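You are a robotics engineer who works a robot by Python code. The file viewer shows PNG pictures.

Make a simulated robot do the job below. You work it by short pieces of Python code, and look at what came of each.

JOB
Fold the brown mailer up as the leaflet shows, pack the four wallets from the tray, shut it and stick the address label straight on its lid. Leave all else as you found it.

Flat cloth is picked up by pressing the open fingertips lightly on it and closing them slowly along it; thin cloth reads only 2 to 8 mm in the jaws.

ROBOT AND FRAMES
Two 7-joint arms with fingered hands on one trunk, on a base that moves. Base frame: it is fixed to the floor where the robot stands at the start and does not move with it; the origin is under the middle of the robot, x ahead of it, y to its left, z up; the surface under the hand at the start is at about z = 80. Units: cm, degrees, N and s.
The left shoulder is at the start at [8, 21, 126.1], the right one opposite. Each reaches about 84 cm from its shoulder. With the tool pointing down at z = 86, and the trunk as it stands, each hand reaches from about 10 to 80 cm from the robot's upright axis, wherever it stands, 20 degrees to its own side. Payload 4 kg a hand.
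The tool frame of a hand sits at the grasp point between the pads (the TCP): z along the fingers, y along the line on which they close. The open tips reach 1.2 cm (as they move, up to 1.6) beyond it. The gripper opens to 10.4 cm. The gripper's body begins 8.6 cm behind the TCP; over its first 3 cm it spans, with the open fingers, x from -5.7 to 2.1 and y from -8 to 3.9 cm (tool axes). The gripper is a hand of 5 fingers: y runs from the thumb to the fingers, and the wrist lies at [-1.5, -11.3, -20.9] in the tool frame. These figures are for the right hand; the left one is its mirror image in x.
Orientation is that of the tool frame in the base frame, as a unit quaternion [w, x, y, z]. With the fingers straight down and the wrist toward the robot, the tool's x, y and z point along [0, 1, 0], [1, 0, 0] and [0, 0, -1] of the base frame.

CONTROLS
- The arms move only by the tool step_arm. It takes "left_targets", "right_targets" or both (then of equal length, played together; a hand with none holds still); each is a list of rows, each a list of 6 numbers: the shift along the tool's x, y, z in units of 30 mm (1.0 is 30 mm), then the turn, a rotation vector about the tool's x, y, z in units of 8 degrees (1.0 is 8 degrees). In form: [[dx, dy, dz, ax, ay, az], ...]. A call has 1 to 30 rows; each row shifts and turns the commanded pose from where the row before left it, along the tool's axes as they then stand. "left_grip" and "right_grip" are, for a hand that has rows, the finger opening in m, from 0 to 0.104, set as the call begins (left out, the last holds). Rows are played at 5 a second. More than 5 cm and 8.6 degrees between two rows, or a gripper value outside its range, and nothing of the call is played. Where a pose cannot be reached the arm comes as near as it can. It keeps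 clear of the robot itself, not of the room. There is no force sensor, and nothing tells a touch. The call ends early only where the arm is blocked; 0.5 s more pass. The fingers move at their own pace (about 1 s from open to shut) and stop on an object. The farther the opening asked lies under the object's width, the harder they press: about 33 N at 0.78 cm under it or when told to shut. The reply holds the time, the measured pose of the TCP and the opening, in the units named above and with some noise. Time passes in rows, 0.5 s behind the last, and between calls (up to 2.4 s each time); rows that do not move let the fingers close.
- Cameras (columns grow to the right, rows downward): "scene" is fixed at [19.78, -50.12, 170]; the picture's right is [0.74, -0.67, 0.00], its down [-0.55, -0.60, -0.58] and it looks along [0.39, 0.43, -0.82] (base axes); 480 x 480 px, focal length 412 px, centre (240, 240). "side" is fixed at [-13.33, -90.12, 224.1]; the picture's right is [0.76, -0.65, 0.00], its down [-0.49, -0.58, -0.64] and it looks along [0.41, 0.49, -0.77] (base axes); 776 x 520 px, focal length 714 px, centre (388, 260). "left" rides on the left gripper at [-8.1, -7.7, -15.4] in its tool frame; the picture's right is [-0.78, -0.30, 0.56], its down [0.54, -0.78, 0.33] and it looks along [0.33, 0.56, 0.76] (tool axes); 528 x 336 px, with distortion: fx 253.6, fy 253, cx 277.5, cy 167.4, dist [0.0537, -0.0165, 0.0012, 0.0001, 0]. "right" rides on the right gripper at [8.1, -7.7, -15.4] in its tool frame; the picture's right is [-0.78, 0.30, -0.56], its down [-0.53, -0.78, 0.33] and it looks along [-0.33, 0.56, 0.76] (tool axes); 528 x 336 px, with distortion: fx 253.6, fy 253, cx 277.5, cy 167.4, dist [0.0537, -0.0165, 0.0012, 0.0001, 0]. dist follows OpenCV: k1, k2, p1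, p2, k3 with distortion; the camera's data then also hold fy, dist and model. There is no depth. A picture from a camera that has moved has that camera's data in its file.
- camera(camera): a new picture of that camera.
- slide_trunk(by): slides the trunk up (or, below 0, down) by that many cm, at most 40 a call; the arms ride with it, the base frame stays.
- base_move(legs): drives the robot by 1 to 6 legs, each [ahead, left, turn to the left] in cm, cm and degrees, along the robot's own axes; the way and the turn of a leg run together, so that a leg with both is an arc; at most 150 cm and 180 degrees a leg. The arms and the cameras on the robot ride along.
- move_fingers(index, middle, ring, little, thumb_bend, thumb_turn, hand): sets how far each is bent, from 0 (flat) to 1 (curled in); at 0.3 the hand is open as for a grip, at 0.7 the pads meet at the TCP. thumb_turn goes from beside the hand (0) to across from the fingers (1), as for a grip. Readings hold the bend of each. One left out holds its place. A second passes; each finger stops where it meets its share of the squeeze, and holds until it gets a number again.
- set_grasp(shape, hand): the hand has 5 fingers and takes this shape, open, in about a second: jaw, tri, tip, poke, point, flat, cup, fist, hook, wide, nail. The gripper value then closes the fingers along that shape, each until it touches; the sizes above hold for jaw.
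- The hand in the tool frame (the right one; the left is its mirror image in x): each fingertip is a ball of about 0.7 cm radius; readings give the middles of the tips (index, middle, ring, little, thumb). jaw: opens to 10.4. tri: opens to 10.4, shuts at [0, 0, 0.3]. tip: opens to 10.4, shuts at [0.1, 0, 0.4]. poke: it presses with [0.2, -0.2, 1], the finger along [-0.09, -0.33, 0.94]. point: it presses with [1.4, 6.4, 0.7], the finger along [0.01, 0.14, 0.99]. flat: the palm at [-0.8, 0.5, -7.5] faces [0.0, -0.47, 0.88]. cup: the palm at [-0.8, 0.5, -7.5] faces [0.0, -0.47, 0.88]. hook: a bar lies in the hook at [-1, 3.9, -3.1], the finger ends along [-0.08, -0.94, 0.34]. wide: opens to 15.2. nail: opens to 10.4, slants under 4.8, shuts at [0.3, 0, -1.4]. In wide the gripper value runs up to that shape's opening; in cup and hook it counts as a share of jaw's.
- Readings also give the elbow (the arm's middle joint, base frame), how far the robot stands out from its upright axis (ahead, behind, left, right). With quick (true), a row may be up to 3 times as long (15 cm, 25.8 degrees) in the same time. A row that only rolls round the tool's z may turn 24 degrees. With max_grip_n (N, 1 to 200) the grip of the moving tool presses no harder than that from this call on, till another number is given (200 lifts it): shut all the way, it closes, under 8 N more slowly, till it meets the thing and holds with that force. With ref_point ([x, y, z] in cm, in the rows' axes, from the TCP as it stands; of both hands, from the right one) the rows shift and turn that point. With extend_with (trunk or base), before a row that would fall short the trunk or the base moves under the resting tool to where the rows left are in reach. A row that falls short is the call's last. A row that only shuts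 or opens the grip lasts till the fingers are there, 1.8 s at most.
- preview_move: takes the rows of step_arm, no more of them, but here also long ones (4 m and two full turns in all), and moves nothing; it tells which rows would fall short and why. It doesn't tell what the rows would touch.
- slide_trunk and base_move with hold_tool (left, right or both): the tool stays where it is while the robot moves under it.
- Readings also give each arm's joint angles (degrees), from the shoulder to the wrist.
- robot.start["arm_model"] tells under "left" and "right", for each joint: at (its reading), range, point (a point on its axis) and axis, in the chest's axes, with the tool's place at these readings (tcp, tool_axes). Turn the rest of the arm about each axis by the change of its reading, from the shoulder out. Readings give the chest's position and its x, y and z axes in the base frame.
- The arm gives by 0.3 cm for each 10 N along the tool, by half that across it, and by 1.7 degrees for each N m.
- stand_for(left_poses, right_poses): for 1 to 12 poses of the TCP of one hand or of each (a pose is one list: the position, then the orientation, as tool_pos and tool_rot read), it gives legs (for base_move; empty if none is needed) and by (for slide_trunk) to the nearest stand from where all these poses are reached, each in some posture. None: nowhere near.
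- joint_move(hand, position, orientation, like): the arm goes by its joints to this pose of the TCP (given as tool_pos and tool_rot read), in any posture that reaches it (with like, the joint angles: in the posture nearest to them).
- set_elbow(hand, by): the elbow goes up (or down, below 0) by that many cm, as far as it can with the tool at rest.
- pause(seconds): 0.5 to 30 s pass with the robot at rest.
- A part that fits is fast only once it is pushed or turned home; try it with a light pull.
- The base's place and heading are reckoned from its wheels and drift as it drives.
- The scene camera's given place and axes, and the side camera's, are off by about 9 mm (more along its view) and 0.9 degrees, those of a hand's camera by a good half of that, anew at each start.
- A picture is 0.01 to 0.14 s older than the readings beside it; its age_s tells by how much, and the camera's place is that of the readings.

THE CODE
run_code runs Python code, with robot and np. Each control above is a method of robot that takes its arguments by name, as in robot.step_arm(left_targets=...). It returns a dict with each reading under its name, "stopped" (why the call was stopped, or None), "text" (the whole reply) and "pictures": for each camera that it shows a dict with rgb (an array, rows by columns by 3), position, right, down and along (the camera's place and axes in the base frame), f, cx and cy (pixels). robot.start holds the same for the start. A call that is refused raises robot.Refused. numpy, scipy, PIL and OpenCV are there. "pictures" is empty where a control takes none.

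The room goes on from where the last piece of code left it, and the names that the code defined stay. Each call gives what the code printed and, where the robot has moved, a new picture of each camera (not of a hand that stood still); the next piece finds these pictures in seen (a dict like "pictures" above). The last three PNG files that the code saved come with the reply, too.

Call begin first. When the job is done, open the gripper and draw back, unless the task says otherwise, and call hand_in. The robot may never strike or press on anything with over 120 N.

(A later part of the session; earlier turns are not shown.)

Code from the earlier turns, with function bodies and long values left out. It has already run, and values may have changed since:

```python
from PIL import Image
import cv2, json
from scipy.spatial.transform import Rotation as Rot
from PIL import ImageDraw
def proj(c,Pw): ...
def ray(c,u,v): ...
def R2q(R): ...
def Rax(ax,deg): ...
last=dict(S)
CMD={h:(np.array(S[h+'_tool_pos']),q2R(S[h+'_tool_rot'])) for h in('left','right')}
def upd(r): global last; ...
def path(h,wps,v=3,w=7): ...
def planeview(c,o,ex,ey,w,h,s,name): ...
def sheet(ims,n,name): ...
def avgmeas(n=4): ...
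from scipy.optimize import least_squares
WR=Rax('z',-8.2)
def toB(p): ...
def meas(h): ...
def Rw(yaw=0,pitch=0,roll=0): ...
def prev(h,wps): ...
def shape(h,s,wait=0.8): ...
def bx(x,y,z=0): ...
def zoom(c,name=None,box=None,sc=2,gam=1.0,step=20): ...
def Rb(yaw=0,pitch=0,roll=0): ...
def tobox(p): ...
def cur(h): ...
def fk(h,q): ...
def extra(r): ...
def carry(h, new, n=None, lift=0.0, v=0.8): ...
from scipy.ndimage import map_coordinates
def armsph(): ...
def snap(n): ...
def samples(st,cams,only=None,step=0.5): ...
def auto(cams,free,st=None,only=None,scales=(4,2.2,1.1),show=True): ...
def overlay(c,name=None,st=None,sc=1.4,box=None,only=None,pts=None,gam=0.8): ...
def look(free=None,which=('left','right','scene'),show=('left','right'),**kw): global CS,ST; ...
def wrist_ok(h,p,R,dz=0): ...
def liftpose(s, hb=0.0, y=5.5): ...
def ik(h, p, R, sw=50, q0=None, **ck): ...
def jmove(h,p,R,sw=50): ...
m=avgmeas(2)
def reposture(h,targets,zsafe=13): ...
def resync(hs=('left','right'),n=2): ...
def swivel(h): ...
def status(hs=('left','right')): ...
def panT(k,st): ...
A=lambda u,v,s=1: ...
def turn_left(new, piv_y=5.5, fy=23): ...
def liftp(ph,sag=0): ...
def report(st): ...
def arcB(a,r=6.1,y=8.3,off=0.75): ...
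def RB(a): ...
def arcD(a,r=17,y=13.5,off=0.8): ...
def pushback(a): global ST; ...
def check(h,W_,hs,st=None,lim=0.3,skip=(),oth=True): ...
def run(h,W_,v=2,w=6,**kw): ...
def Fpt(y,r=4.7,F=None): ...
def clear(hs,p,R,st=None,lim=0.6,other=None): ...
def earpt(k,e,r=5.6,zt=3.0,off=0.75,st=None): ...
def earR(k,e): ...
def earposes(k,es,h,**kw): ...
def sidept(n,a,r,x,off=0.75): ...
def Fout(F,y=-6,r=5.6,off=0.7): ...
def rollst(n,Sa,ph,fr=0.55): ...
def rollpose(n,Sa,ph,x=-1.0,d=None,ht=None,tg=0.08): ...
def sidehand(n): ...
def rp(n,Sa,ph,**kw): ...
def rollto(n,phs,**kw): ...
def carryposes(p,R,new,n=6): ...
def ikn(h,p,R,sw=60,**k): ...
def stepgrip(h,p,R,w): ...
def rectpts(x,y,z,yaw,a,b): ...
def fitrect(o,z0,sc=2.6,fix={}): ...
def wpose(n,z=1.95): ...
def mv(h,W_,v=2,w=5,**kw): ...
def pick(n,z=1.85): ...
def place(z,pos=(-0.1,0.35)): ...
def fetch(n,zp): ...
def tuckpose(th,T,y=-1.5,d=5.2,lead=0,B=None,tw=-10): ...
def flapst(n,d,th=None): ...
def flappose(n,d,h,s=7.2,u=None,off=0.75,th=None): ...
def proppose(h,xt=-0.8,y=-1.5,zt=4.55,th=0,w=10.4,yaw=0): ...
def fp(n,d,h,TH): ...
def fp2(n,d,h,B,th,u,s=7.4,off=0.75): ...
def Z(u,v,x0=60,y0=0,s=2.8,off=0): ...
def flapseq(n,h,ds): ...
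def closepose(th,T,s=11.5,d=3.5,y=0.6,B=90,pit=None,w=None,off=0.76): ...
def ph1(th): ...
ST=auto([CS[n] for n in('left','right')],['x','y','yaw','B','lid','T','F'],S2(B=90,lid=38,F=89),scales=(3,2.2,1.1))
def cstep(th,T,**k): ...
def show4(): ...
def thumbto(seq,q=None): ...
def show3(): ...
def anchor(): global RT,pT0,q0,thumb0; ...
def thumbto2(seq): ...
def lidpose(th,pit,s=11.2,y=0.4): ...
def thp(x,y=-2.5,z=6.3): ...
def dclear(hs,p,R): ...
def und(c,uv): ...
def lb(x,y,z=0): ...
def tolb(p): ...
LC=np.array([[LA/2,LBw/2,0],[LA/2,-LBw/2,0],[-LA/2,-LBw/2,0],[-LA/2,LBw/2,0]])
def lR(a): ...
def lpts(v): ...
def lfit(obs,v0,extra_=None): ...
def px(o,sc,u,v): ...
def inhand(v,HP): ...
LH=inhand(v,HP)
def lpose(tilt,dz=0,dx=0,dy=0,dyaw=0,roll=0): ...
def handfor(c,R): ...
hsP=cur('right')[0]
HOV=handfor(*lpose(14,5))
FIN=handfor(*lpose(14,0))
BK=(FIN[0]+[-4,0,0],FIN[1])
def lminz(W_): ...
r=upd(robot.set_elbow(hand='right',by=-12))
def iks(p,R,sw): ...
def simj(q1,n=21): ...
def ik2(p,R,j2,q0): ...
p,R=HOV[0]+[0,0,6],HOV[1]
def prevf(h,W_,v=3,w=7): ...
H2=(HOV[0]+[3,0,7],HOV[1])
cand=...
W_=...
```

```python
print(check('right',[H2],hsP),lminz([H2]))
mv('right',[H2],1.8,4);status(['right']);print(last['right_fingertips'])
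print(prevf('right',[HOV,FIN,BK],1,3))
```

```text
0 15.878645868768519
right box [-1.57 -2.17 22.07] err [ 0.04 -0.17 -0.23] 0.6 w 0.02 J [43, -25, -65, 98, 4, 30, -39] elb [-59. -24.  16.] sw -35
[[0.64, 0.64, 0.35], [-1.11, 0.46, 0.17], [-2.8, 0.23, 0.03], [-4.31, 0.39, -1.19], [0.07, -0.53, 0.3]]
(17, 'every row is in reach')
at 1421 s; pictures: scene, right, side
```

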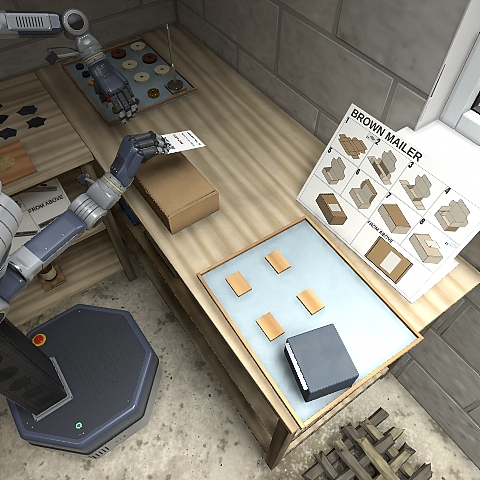

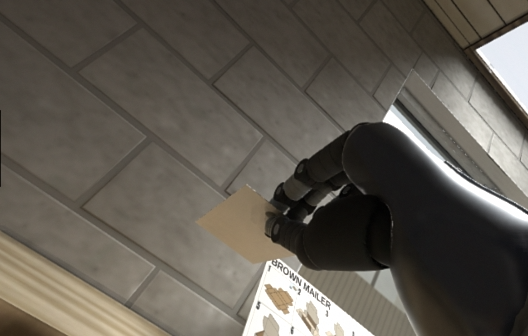

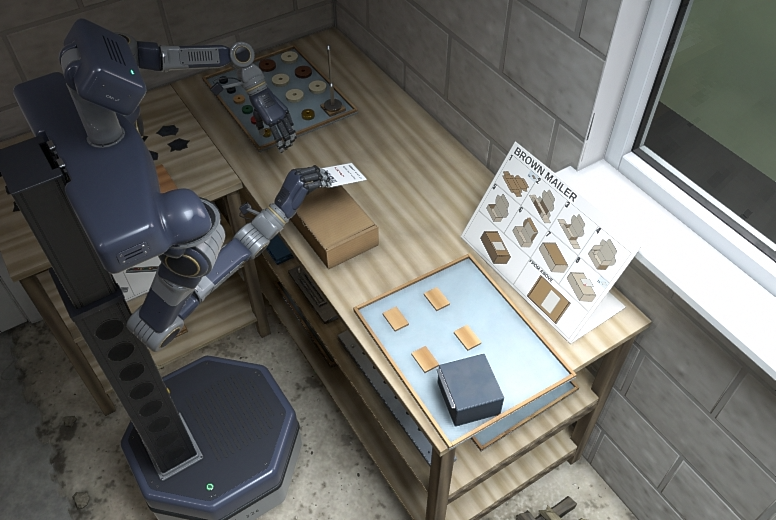

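```python
mv('right',[HOV],1,3);status(['right'])
shape('left','poke');print(last['left_fingertips'])
hsl=cur('left')[0]
RL=Rb(-85,0)
W_=[(bx(4,14,17),RL),(bx(6,3,15),RL)]
print(check('left',W_,hsl))
mv('left',W_,2,5);upd(robot.pause(seconds=0.5));status()
CS={n:snap(n) for n in ('left','right','scene','side')}
def lnow():
    p,R=meas('right');Rl=R@LH[1];return LC@Rl.T+p+R@LH[0]
overlay(CS['left'],'a.png',sc=3,pts=lnow(),gam=0.7)
```

```text
right box [-4.8  -1.99 15.19] err [-0.19 -0.03 -0.11] 0.6 w 0.02 J [34, -26, -56, 87, 3, 44, -35] elb [-59. -25.  17.] sw -39
[[-0.23, 0.07, 0.31], [0.91, -0.31, -4.69], [2.46, -0.65, -5.47], [3.71, -0.85, -6.04], [-0.61, -0.3, -4.14]]
0
left box [ 5.8   2.97 15.13] err [-0.2  -0.04  0.13] 0.4 w 0.0 J [28, 87, -101, 65, 125, -57, -62] elb [-23.  27.  42.] sw 98
right box [-4.77 -2.03 15.23] err [-0.15 -0.08 -0.07] 0.6 w 0.02 J [33, -26, -56, 87, 4, 44, -36] elb [-60. -25.  16.] sw -38
at 1429 s; pictures: scene, right, left, side, a.png
```

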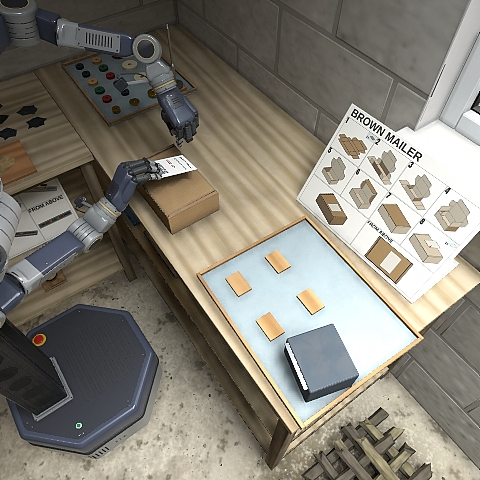

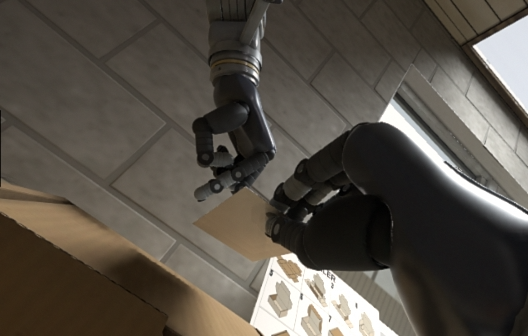

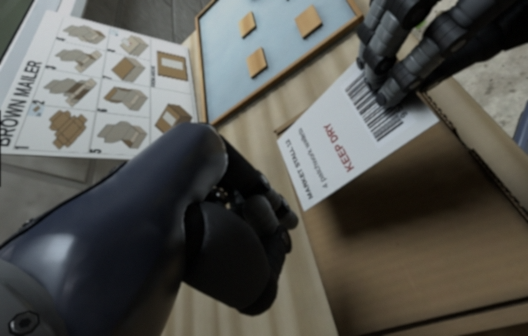

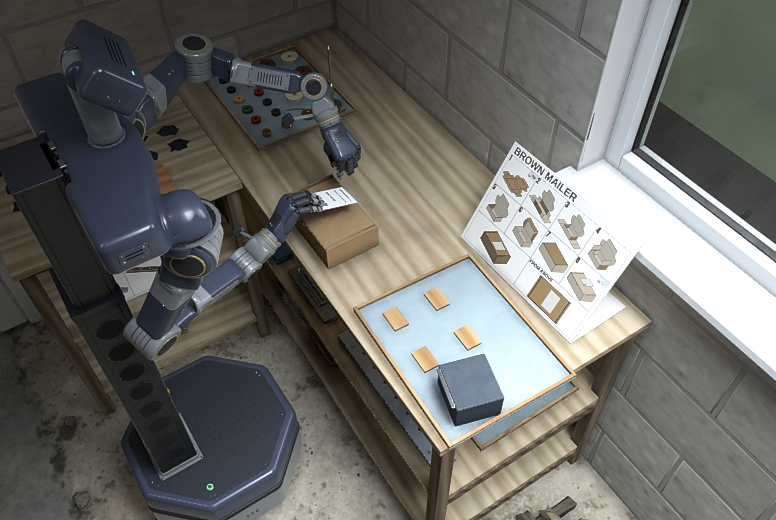

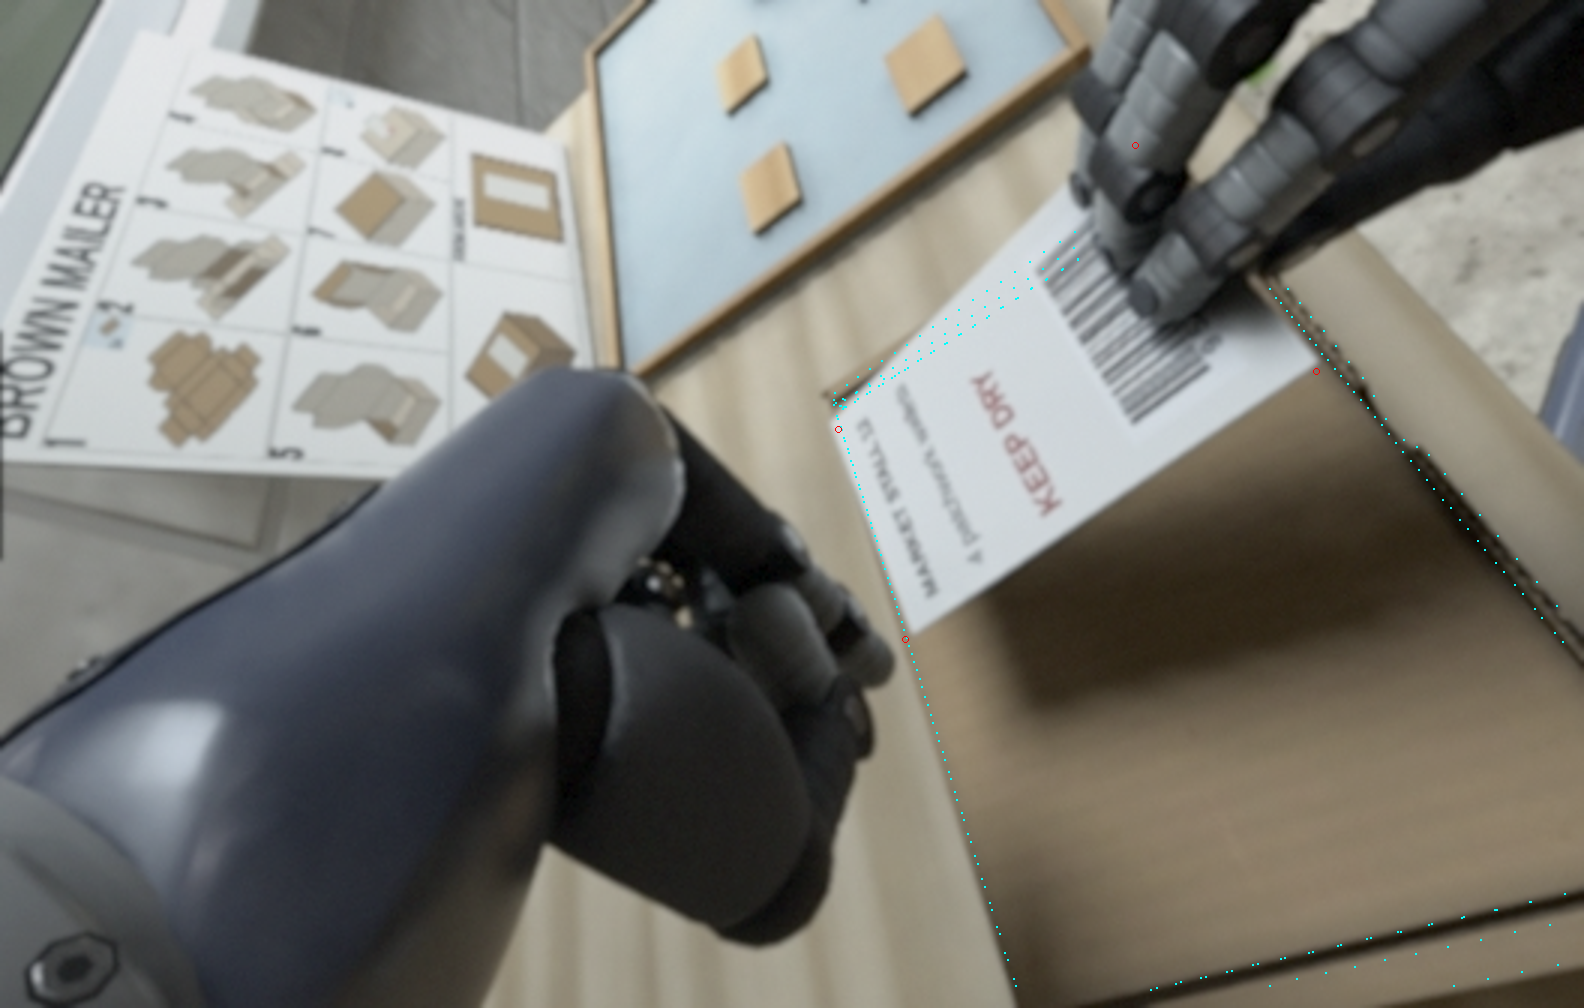

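```python
def edgepts(c,A,B,n=14,rng=5,s0=0.08,s1=0.92,inside=None,sign=1,thr=6):
    g=cv2.GaussianBlur(c['rgb'][...,2].astype(np.float32),(0,0),0.7);out=[]
    ci=proj(c,inside)[0]
    for s in np.linspace(s0,s1,n):
        p=A+(B-A)*s;uv=proj(c,p)[0];t=proj(c,p+(B-A)*0.01)[0]-uv;t/=np.linalg.norm(t);nr=np.array([-t[1],t[0]])
        if nr@(ci-uv)<0:nr=-nr
        if not(6<uv[0]<g.shape[1]-6 and 6<uv[1]<g.shape[0]-6):continue
        ds=np.arange(-rng,rng+.01,0.25);q=uv-0.5+ds[:,None]*nr
        val=np.mean([map_coordinates(g,[q[:,1]+k*t[1],q[:,0]+k*t[0]],order=1) for k in(-1,0,1)],0)
        d=sign*np.gradient(val,0.25);i=d.argmax()
        if d[i]<thr or i<2 or i>len(ds)-3:continue
        w=np.clip(d[max(i-5,0):i+6]-d[i]*0.5,0,None);out.append(uv+nr*(w@ds[max(i-5,0):i+6]/w.sum()))
    return out
def linedist(c,uv,A,B):
    o,d=ray(c,*uv);n=np.cross(A-o,B-o);n/=np.linalg.norm(n);return c['f']*(d@n)/(d@c['along'])
EDG={'far':(0,1,0.08,0.92),'left':(3,0,0.05,0.95),'right':(2,1,0.4,0.95),'near':(3,2,0.03,0.2)}
def lefit(cams,v0,free=range(6),edg=EDG,rngs=(6,3),show=None):
    v=np.array(v0,float);free=list(free)
    for rng in rngs:
        P=lpts(v);O=[(c,uv,e[0],e[1]) for c in cams for e in edg.values() for uv in edgepts(c,P[e[0]],P[e[1]],int(4+14*(e[3]-e[2])),rng if c['name'] in('left','right') else min(rng,3),e[2],e[3],P.mean(0))]
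        def f(u):
            w=v.copy();w[free]=u;Q=lpts(w);return np.array([linedist(c,uv,Q[i],Q[j]) for c,uv,i,j in O])
        so=least_squares(f,v[free],loss='soft_l1',f_scale=0.5);v[free]=so.x
    return v,round(float(np.median(abs(so.fun))),2),O
def vnow():
    p,R=meas('right');Rl=R@LH[1];return np.r_[p+R@LH[0],Rot.from_matrix(Rl).as_euler('ZYX',degrees=True)]
def showv(v): 
    P=tobox(lpts(v));far=(P[0]+P[1])/2
    print('centre',tobox(v[:3]).round(2),'yaw-box %.2f tilt %.1f roll %.1f'%(v[3]-ST['yaw'],v[4],v[5]),'far mid',far.round(2),'far z',P[:2,2].round(2),'far-edge yaw %.2f'%np.degrees(np.arctan2(-(P[0]-P[1])[0],(P[0]-P[1])[1])))
VL=[CS['left']]
for p,R in ((bx(6,-4,18),Rb(-80,0)),(bx(4,-8,19),Rb(-50,0))):
    print(check('left',[(p,R)],hsl));mv('left',[(p,R)],1.5,5);upd(robot.pause(seconds=0.5));VL.append(snap('left'))
showv(vnow())
v,e,O=lefit(VL,vnow());showv(v);print(e,len(O))
sheet([overlay(c,sc=1.85,pts=lpts(v),gam=0.7) for c in VL],2,'a.png')
```

```text
0
0
centre [ 0.2  -2.03 13.69] yaw-box 0.38 tilt 14.4 roll -0.1 far mid [ 5.67 -2.   12.28] far z [12.28 12.29] far-edge yaw 0.40
centre [ 0.26 -2.14 13.8 ] yaw-box -1.18 tilt 18.9 roll -6.2 far mid [ 5.6  -2.25 11.97] far z [11.59 12.36] far-edge yaw 0.84
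0.33 98
at 1434 s; pictures: scene, left, side, a.png
```

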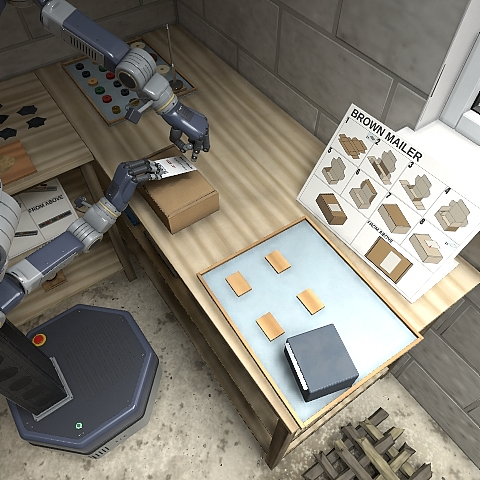

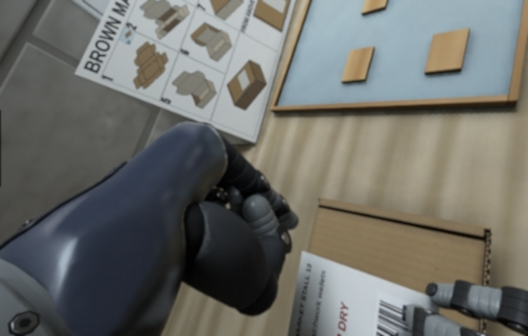

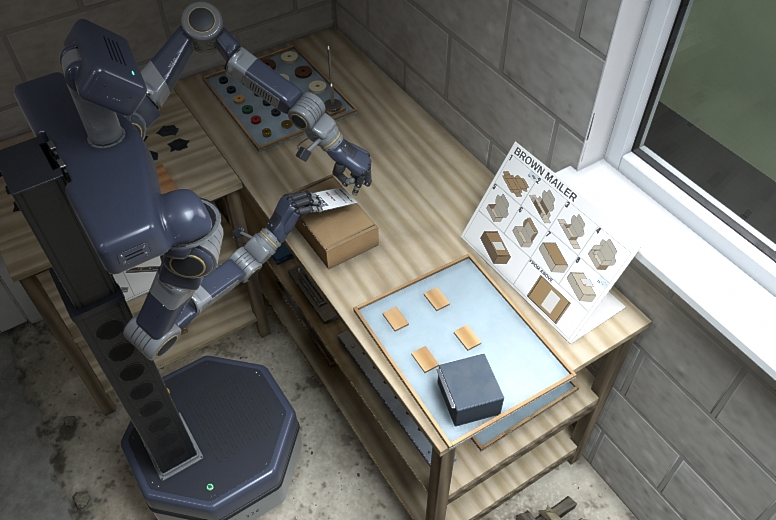

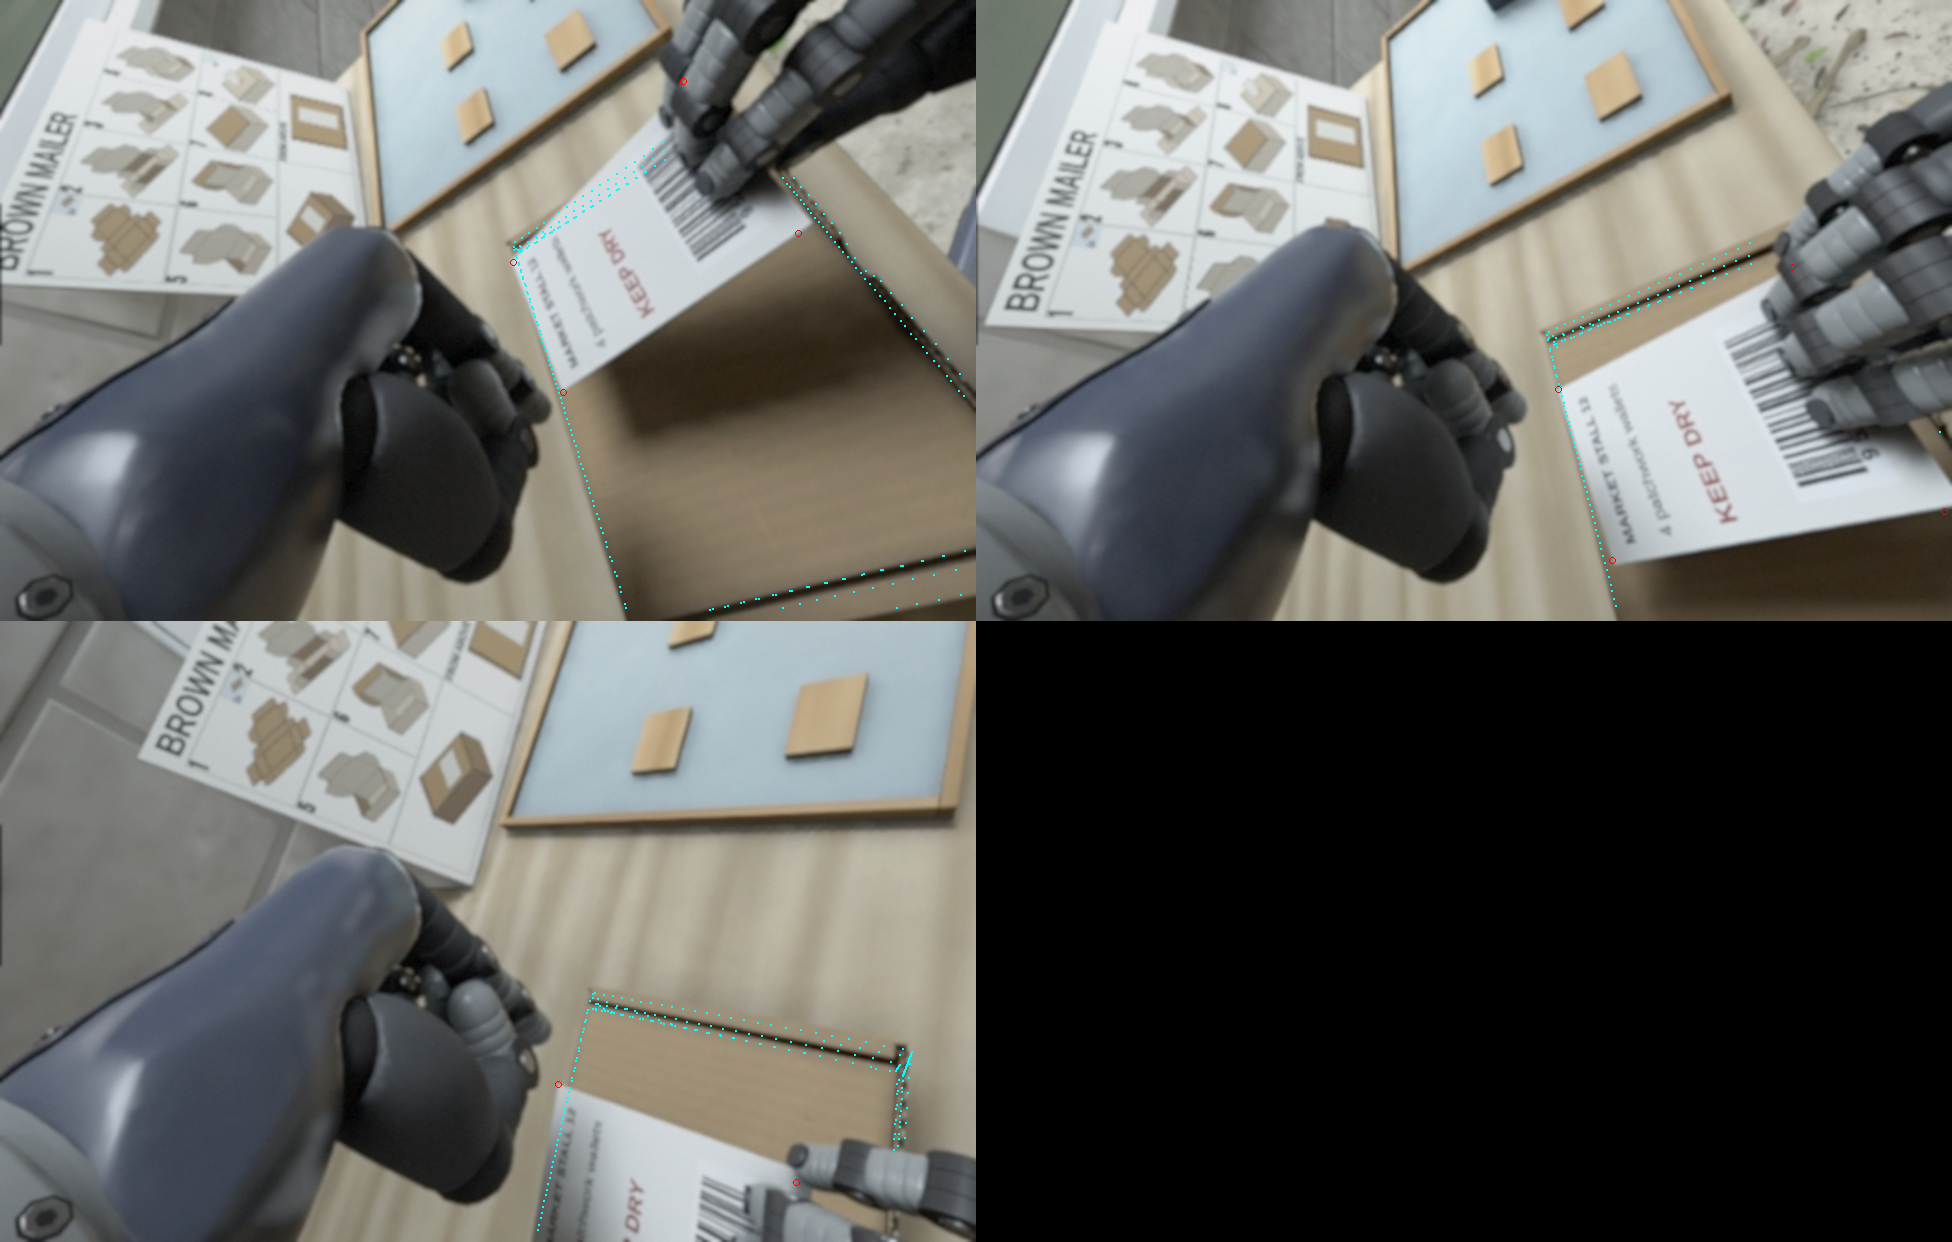

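```python
CS.update({n:snap(n) for n in ('right','scene','side')})
def drawO(c,O,v,box,sc,gam=0.7):
    I=zoom(c,box=box,sc=sc,gam=gam);D=ImageDraw.Draw(I);P=lpts(v)
    for i in range(4):
        q=(proj(c,np.linspace(P[i],P[(i+1)%4],30))-box[:2])*sc
        for u,w in q:D.rectangle([u-.5,w-.5,u+.5,w+.5],fill=(0,255,255))
    for cc,uv,i,j in O:
        if cc is c:
            u,w=(uv-box[:2])*sc;D.ellipse([u-2,w-2,u+2,w+2],outline=(255,0,0))
    return I
vn=vnow()
for cams in ([VL[0]],[VL[1]],VL[:2],VL+[CS['scene'],CS['side']]):
    v,e,O=lefit(cams,vn,rngs=(9,3));showv(v);print(e,len(O))
sheet([drawO(VL[0],O,v,(250,40,470,230),3),drawO(VL[1],O,v,(290,130,528,330),2.7),drawO(VL[2],O,v,(270,200,490,336),3),drawO(CS['right'],O,v,(180,170,310,280),5,0.5),drawO(CS['scene'],O,v,(135,140,225,210),7),drawO(CS['side'],O,v,(290,170,380,240),7)],3,'a.png')
```

```text
centre [-0.07 -2.04 14.09] yaw-box 0.48 tilt 15.6 roll -4.9 far mid [ 5.38 -1.99 12.57] far z [12.25 12.88] far-edge yaw 1.81
0.11 48
centre [-0.07 -2.09 14.03] yaw-box 0.26 tilt 16.1 roll -4.6 far mid [ 5.36 -2.06 12.46] far z [12.17 12.76] far-edge yaw 1.55
0.05 44
centre [-0.07 -2.08 14.03] yaw-box 0.38 tilt 15.6 roll -5.2 far mid [ 5.37 -2.04 12.5 ] far z [12.18 12.83] far-edge yaw 1.77
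0.16 92
centre [-0.08 -2.14 13.89] yaw-box 0.23 tilt 15.0 roll -4.6 far mid [ 5.38 -2.11 12.43] far z [12.13 12.72] far-edge yaw 1.43
0.56 179
at 1434 s; pictures: a.png
```

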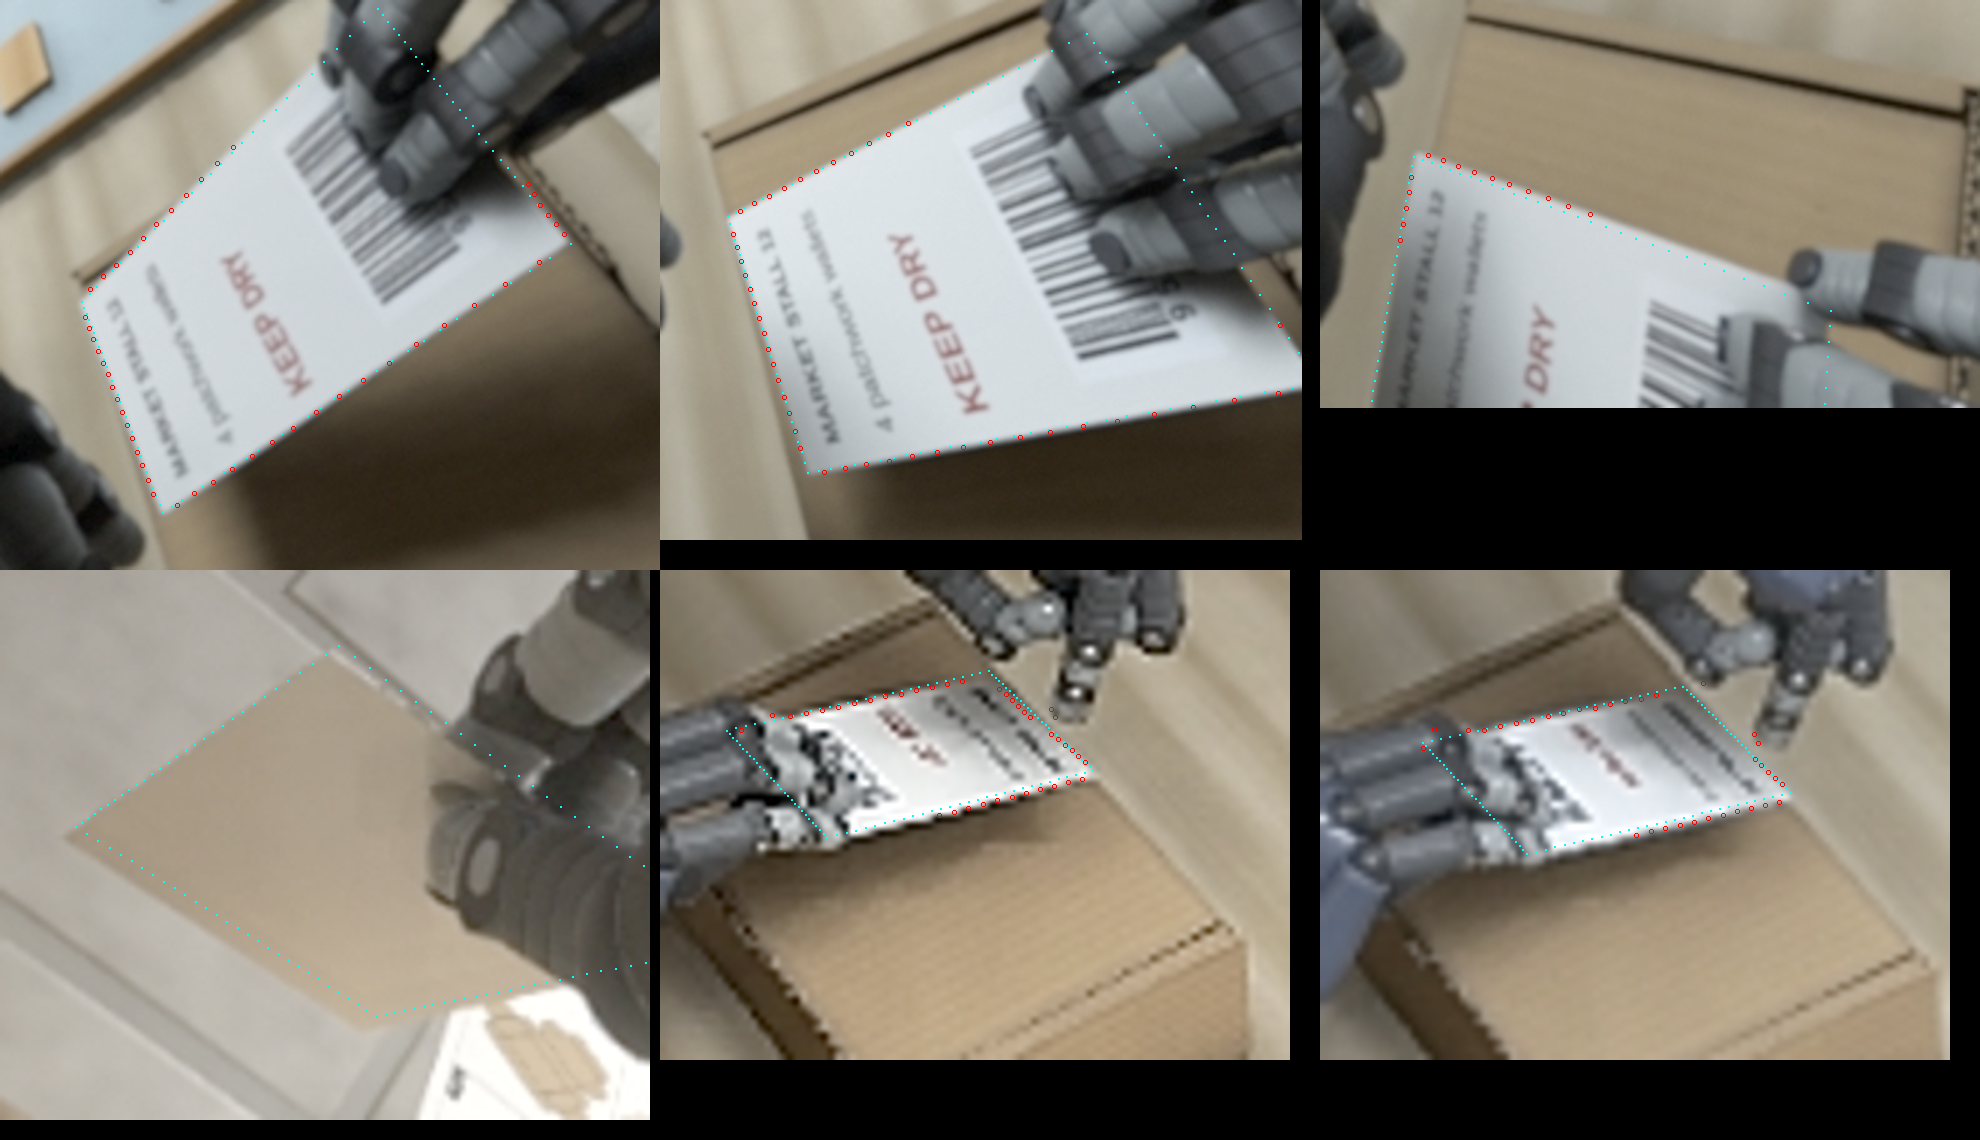

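```python
v,e,O=lefit(VL[:2],vn,rngs=(9,3))
m=avgmeas(3);LH=inhand(v,m['right']);print(LH[0].round(2),LH[1].round(3))
T1=handfor(*lpose(13,1.5))
print(check('right',[T1],hsP))
mv('right',[T1],0.6,1.5);upd(robot.pause(seconds=0.5))
VL=[]
for p,R in ((bx(6,-3,19),Rb(-80,0)),(bx(6,3,16),RL)):
    print(check('left',[(p,R)],hsl));mv('left',[(p,R)],1.5,5);upd(robot.pause(seconds=0.7));VL.append(snap('left'))
status();showv(vnow())
for cams in ([VL[0]],[VL[1]],VL):
    v,e,O=lefit(cams,vnow(),rngs=(7,3));showv(v);print(e,len(O))
def orthobox(c,z=7.5,s=36,pts=None,gam=0.7):
    I=planeview(c,bx(9.5,13,z),Rax('z',ST['yaw'])@[0,-1,0],Rax('z',ST['yaw'])@[-1,0,0],26,19,s,None)
    I=Image.fromarray((255*(np.array(I)/255.)**gam).astype(np.uint8));D=ImageDraw.Draw(I)
    def uv(x,y): return ((13-y)*s,(9.5-x)*s)
    for (x0,x1,y0,y1),col in (((-7.65,7.65,-11.7,11.7),(0,255,255)),((-5.65,5.65,-1.94-3.78,-1.94+3.78),(255,0,0))):
        for t in np.linspace(0,1,40):
            for x,y in ((x0,y0+(y1-y0)*t),(x1,y0+(y1-y0)*t),(x0+(x1-x0)*t,y0),(x0+(x1-x0)*t,y1)):
                a,b=uv(x,y);D.rectangle([a-.5,b-.5,a+.5,b+.5],fill=col)
    return I
sheet([orthobox(c) for c in VL],2,'a.png')
```

```text
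[-0.16 -0.06  4.63] [[-0.024  0.997 -0.077]
 [-0.039  0.076  0.996]
 [ 0.999  0.027  0.037]]
0
0
0
left box [ 5.78  2.96 15.98] err [-0.22 -0.04 -0.02] 0.5 w 0.0 J [29, 87, -98, 66, 122, -59, -60] elb [-23.  27.  42.] sw 95
right box [-4.18 -2.02 10.98] err [ 0.21 -0.12 -0.21] 0.5 w 0.02 J [42, -21, -65, 72, 8, 58, -34] elb [-57. -25.  16.] sw -37
centre [ 0.35 -2.05 10.04] yaw-box 0.09 tilt 13.2 roll -0.4 far mid [ 5.85 -2.04  8.75] far z [8.72 8.77] far-edge yaw 0.18
centre [ 0.31 -1.88 10.26] yaw-box -0.16 tilt 13.6 roll 0.5 far mid [ 5.8  -1.89  8.93] far z [8.96 8.89] far-edge yaw -0.28
0.04 48
centre [ 0.41 -1.79 10.22] yaw-box -0.26 tilt 13.8 roll 0.2 far mid [ 5.9  -1.82  8.88] far z [8.89 8.86] far-edge yaw -0.32
0.03 48
centre [ 0.37 -1.89 10.05] yaw-box -0.07 tilt 12.8 roll -0.5 far mid [ 5.88 -1.89  8.8 ] far z [8.77 8.83] far-edge yaw 0.03
0.21 96
at 1443 s; pictures: scene, right, left, side, a.png
```

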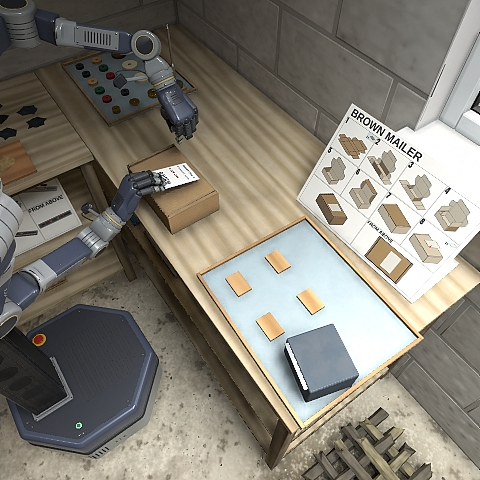

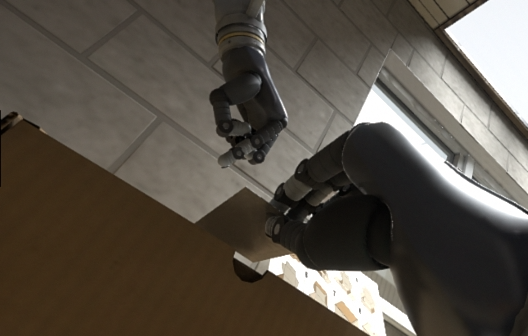

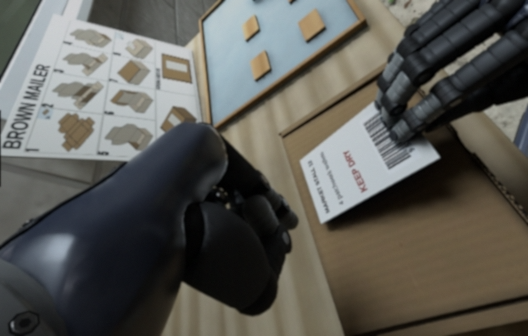

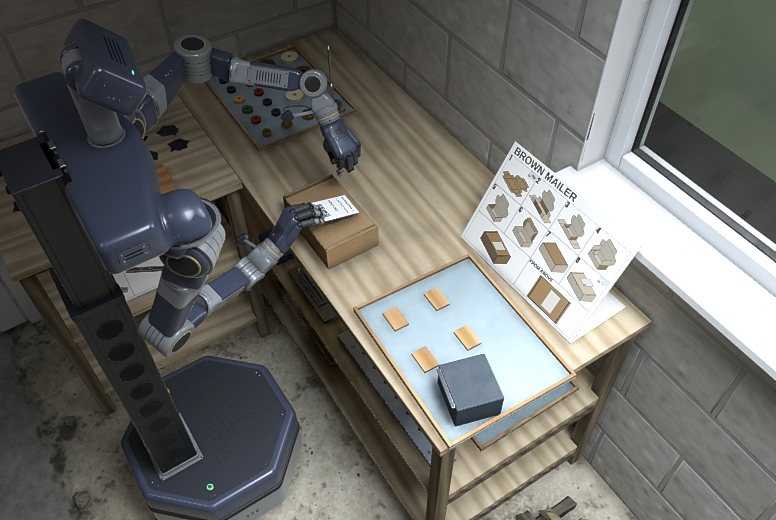

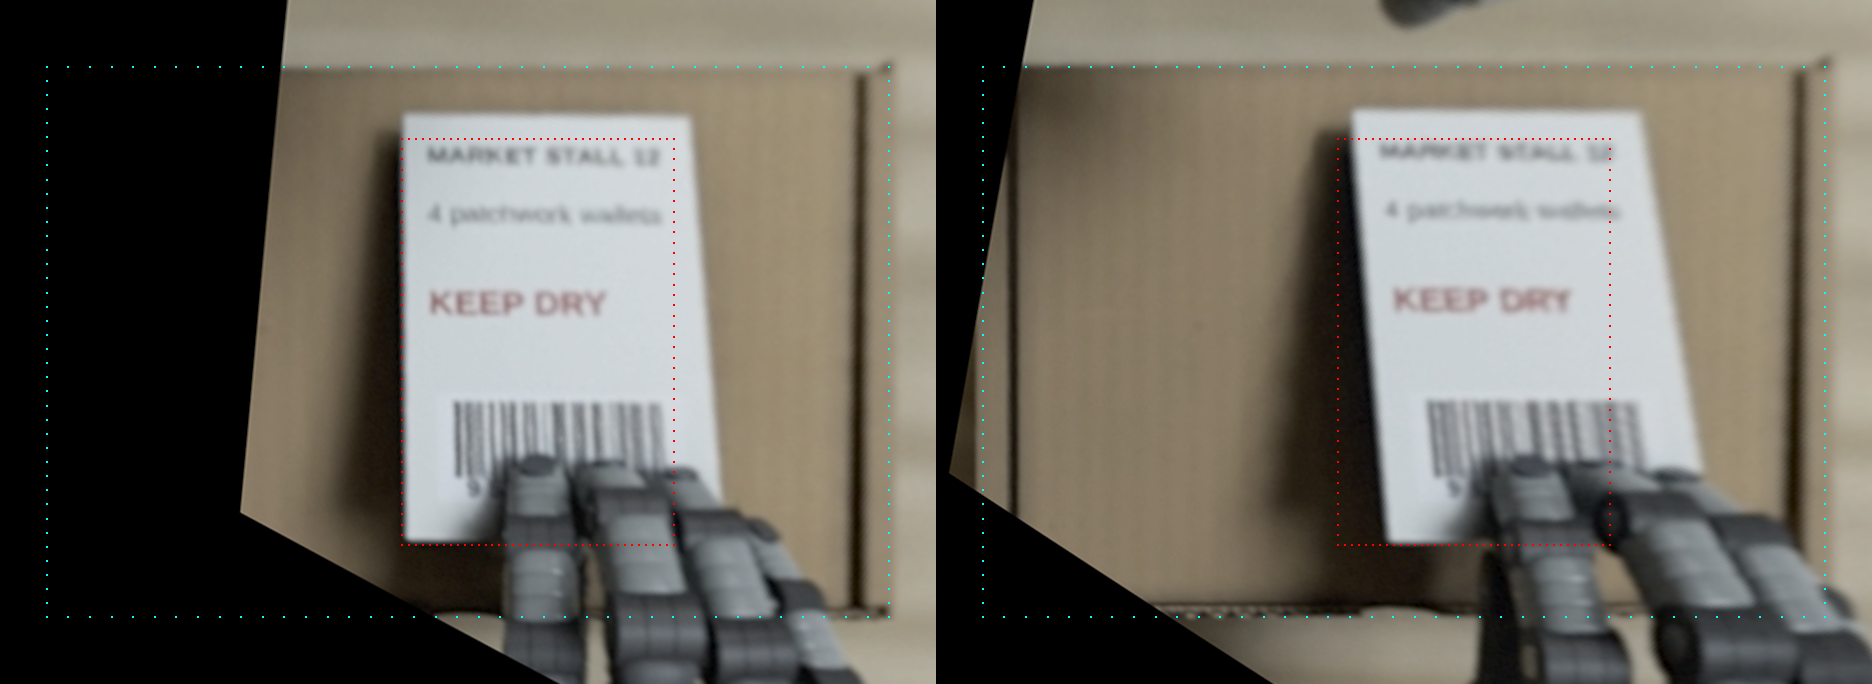

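```python
def lmove(v,tilt,dz,dx=0,dy=0,dyaw=0,roll=0):
    # relative hand move that takes the label from measured pose v to the wanted pose
    c,R=lpose(tilt,dz,dx,dy,dyaw,roll);D=R@lR(v[3:]).T;p,Rh=CMD['right']
    return c+D@(p-v[:3]),D@Rh
va=np.mean([lefit([c],vnow(),rngs=(7,3))[0] for c in VL],0);showv(va)
T2=lmove(va,12.5,0.35)
print(check('right',[T2],hsP),clear(hsP,*T2,ST,1.5))
mv('right',[T2],0.3,1)
W_=[(bx(5.2,-0.5,13),RL)]
print(check('left',W_,hsl));mv('left',W_,1,5);upd(robot.pause(seconds=0.7))
c=snap('left');v,e,O=lefit([c],vnow(),rngs=(7,3));showv(v);print(e,len(O));showv(vnow());status()
cr=snap('right')
sheet([orthobox(c),zoom(cr,box=(150,130,380,300),sc=4,gam=0.5)],2,'a.png')
```

```text
centre [ 0.36 -1.83 10.24] yaw-box -0.21 tilt 13.7 roll 0.4 far mid [ 5.85 -1.85  8.9 ] far z [8.93 8.88] far-edge yaw -0.30
0 ['F:th2 0.9', 'lid:th2 1.2', 'T:th2 1.2']
0
centre [ 0.06 -2.03  9.21] yaw-box 0.21 tilt 12.4 roll 0.6 far mid [ 5.58 -2.01  7.99] far z [8.03 7.96] far-edge yaw 0.09
0.03 48
centre [ 0.03 -2.13  8.94] yaw-box 0.46 tilt 12.2 roll -0.2 far mid [ 5.55 -2.08  7.75] far z [7.73 7.76] far-edge yaw 0.50
left box [ 5.18 -0.46 13.09] err [-0.02  0.04  0.09] 0.5 w 0.0 J [25, 84, -100, 65, 120, -54, -58] elb [-22.  26.  40.] sw 95
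right box [-4.52 -2.12  9.79] err [ 0.11 -0.1  -0.13] 0.4 w 0.02 J [42, -19, -65, 68, 8, 61, -32] elb [-56. -26.  15.] sw -35
at 1446 s; pictures: scene, right, left, side, a.png
```

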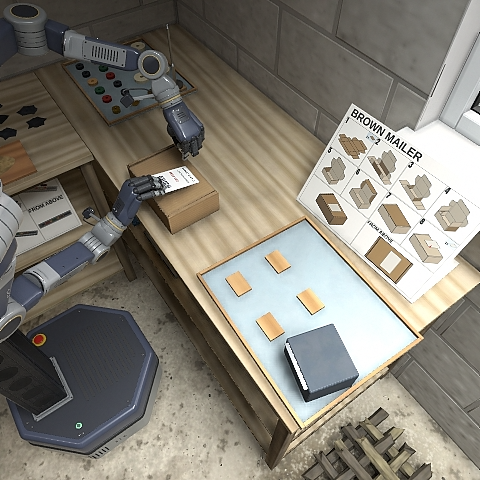

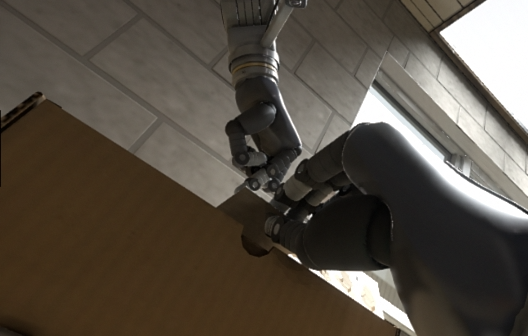

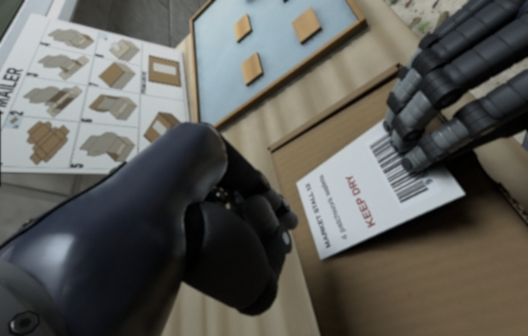

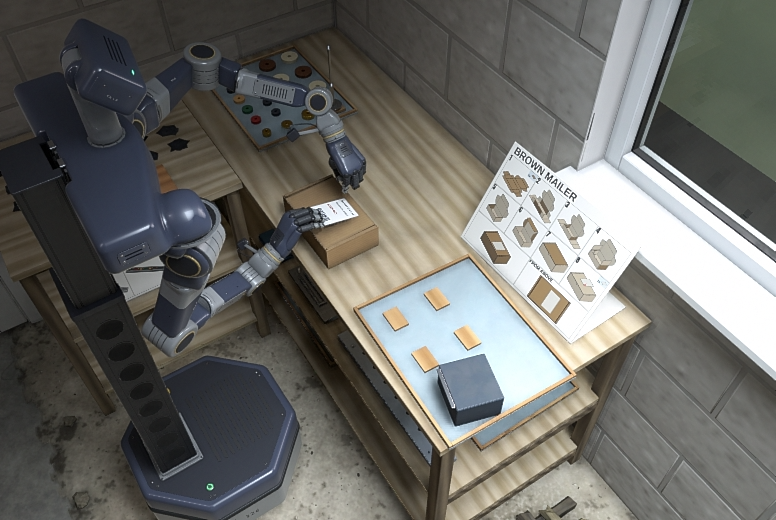

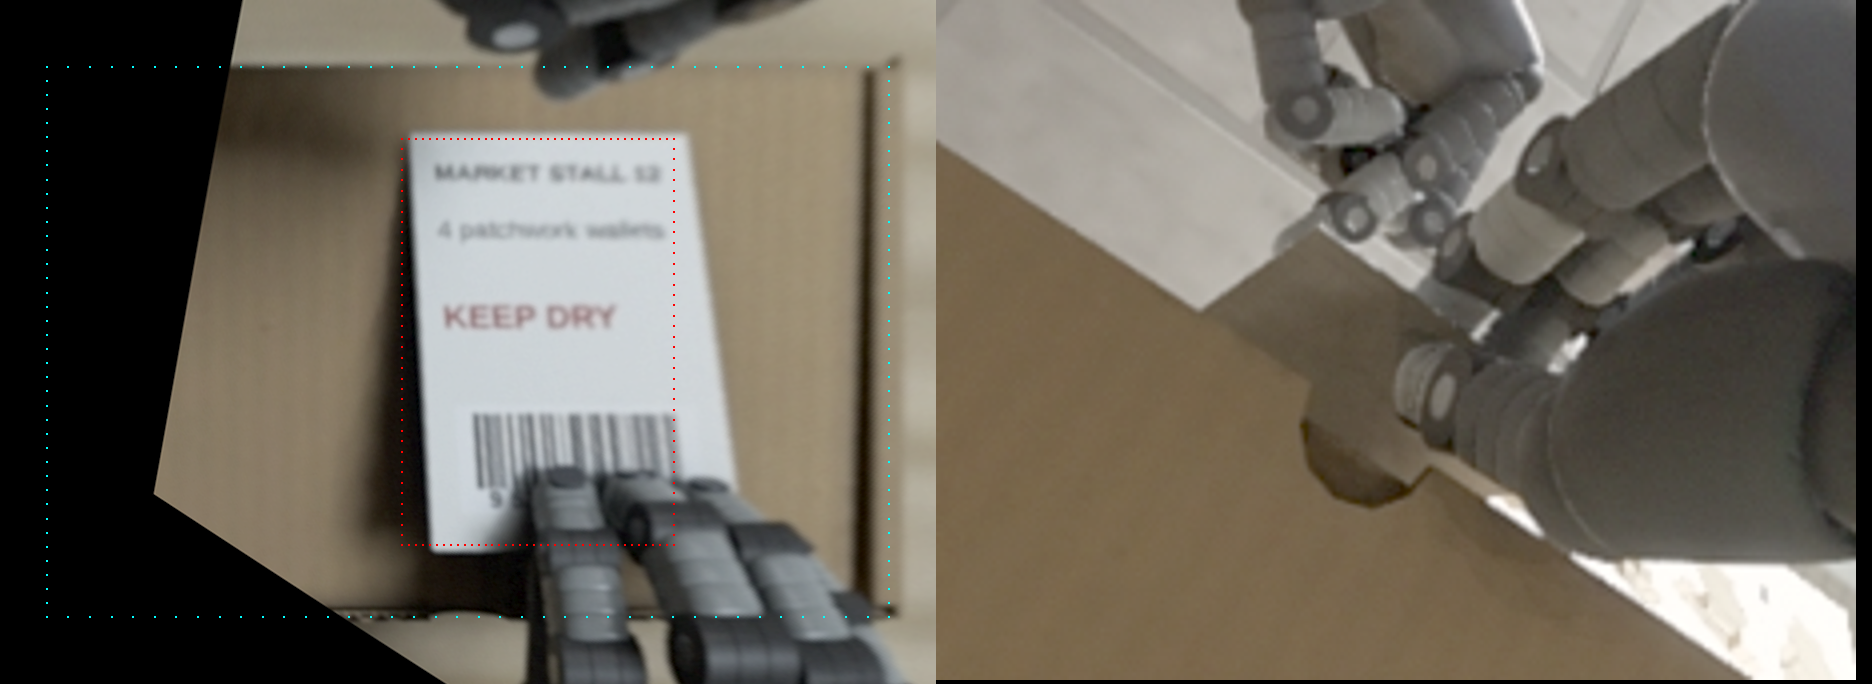

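```python
I=planeview(cr,bx(-7.65,6,11),Rax('z',ST['yaw'])@[0,-1,0],[0,0,-1],14,7,100,None)
I=Image.fromarray((255*np.clip(np.array(I)/110.,0,1)**0.8).astype(np.uint8));D=ImageDraw.Draw(I)
for z in np.arange(5,10.1,0.5): D.line([0,(11-z)*100,25,(11-z)*100],fill=(0,255,255));D.line([700,(11-z)*100,710,(11-z)*100],fill=(0,255,255));D.text((28,(11-z)*100-5),'%g'%z,fill=(0,0,255))
I.save('a.png');print(tobox(cr['position']))
```

```text
[-20.92565397   5.11584367   4.51830426]
at 1446 s; pictures: a.png
```

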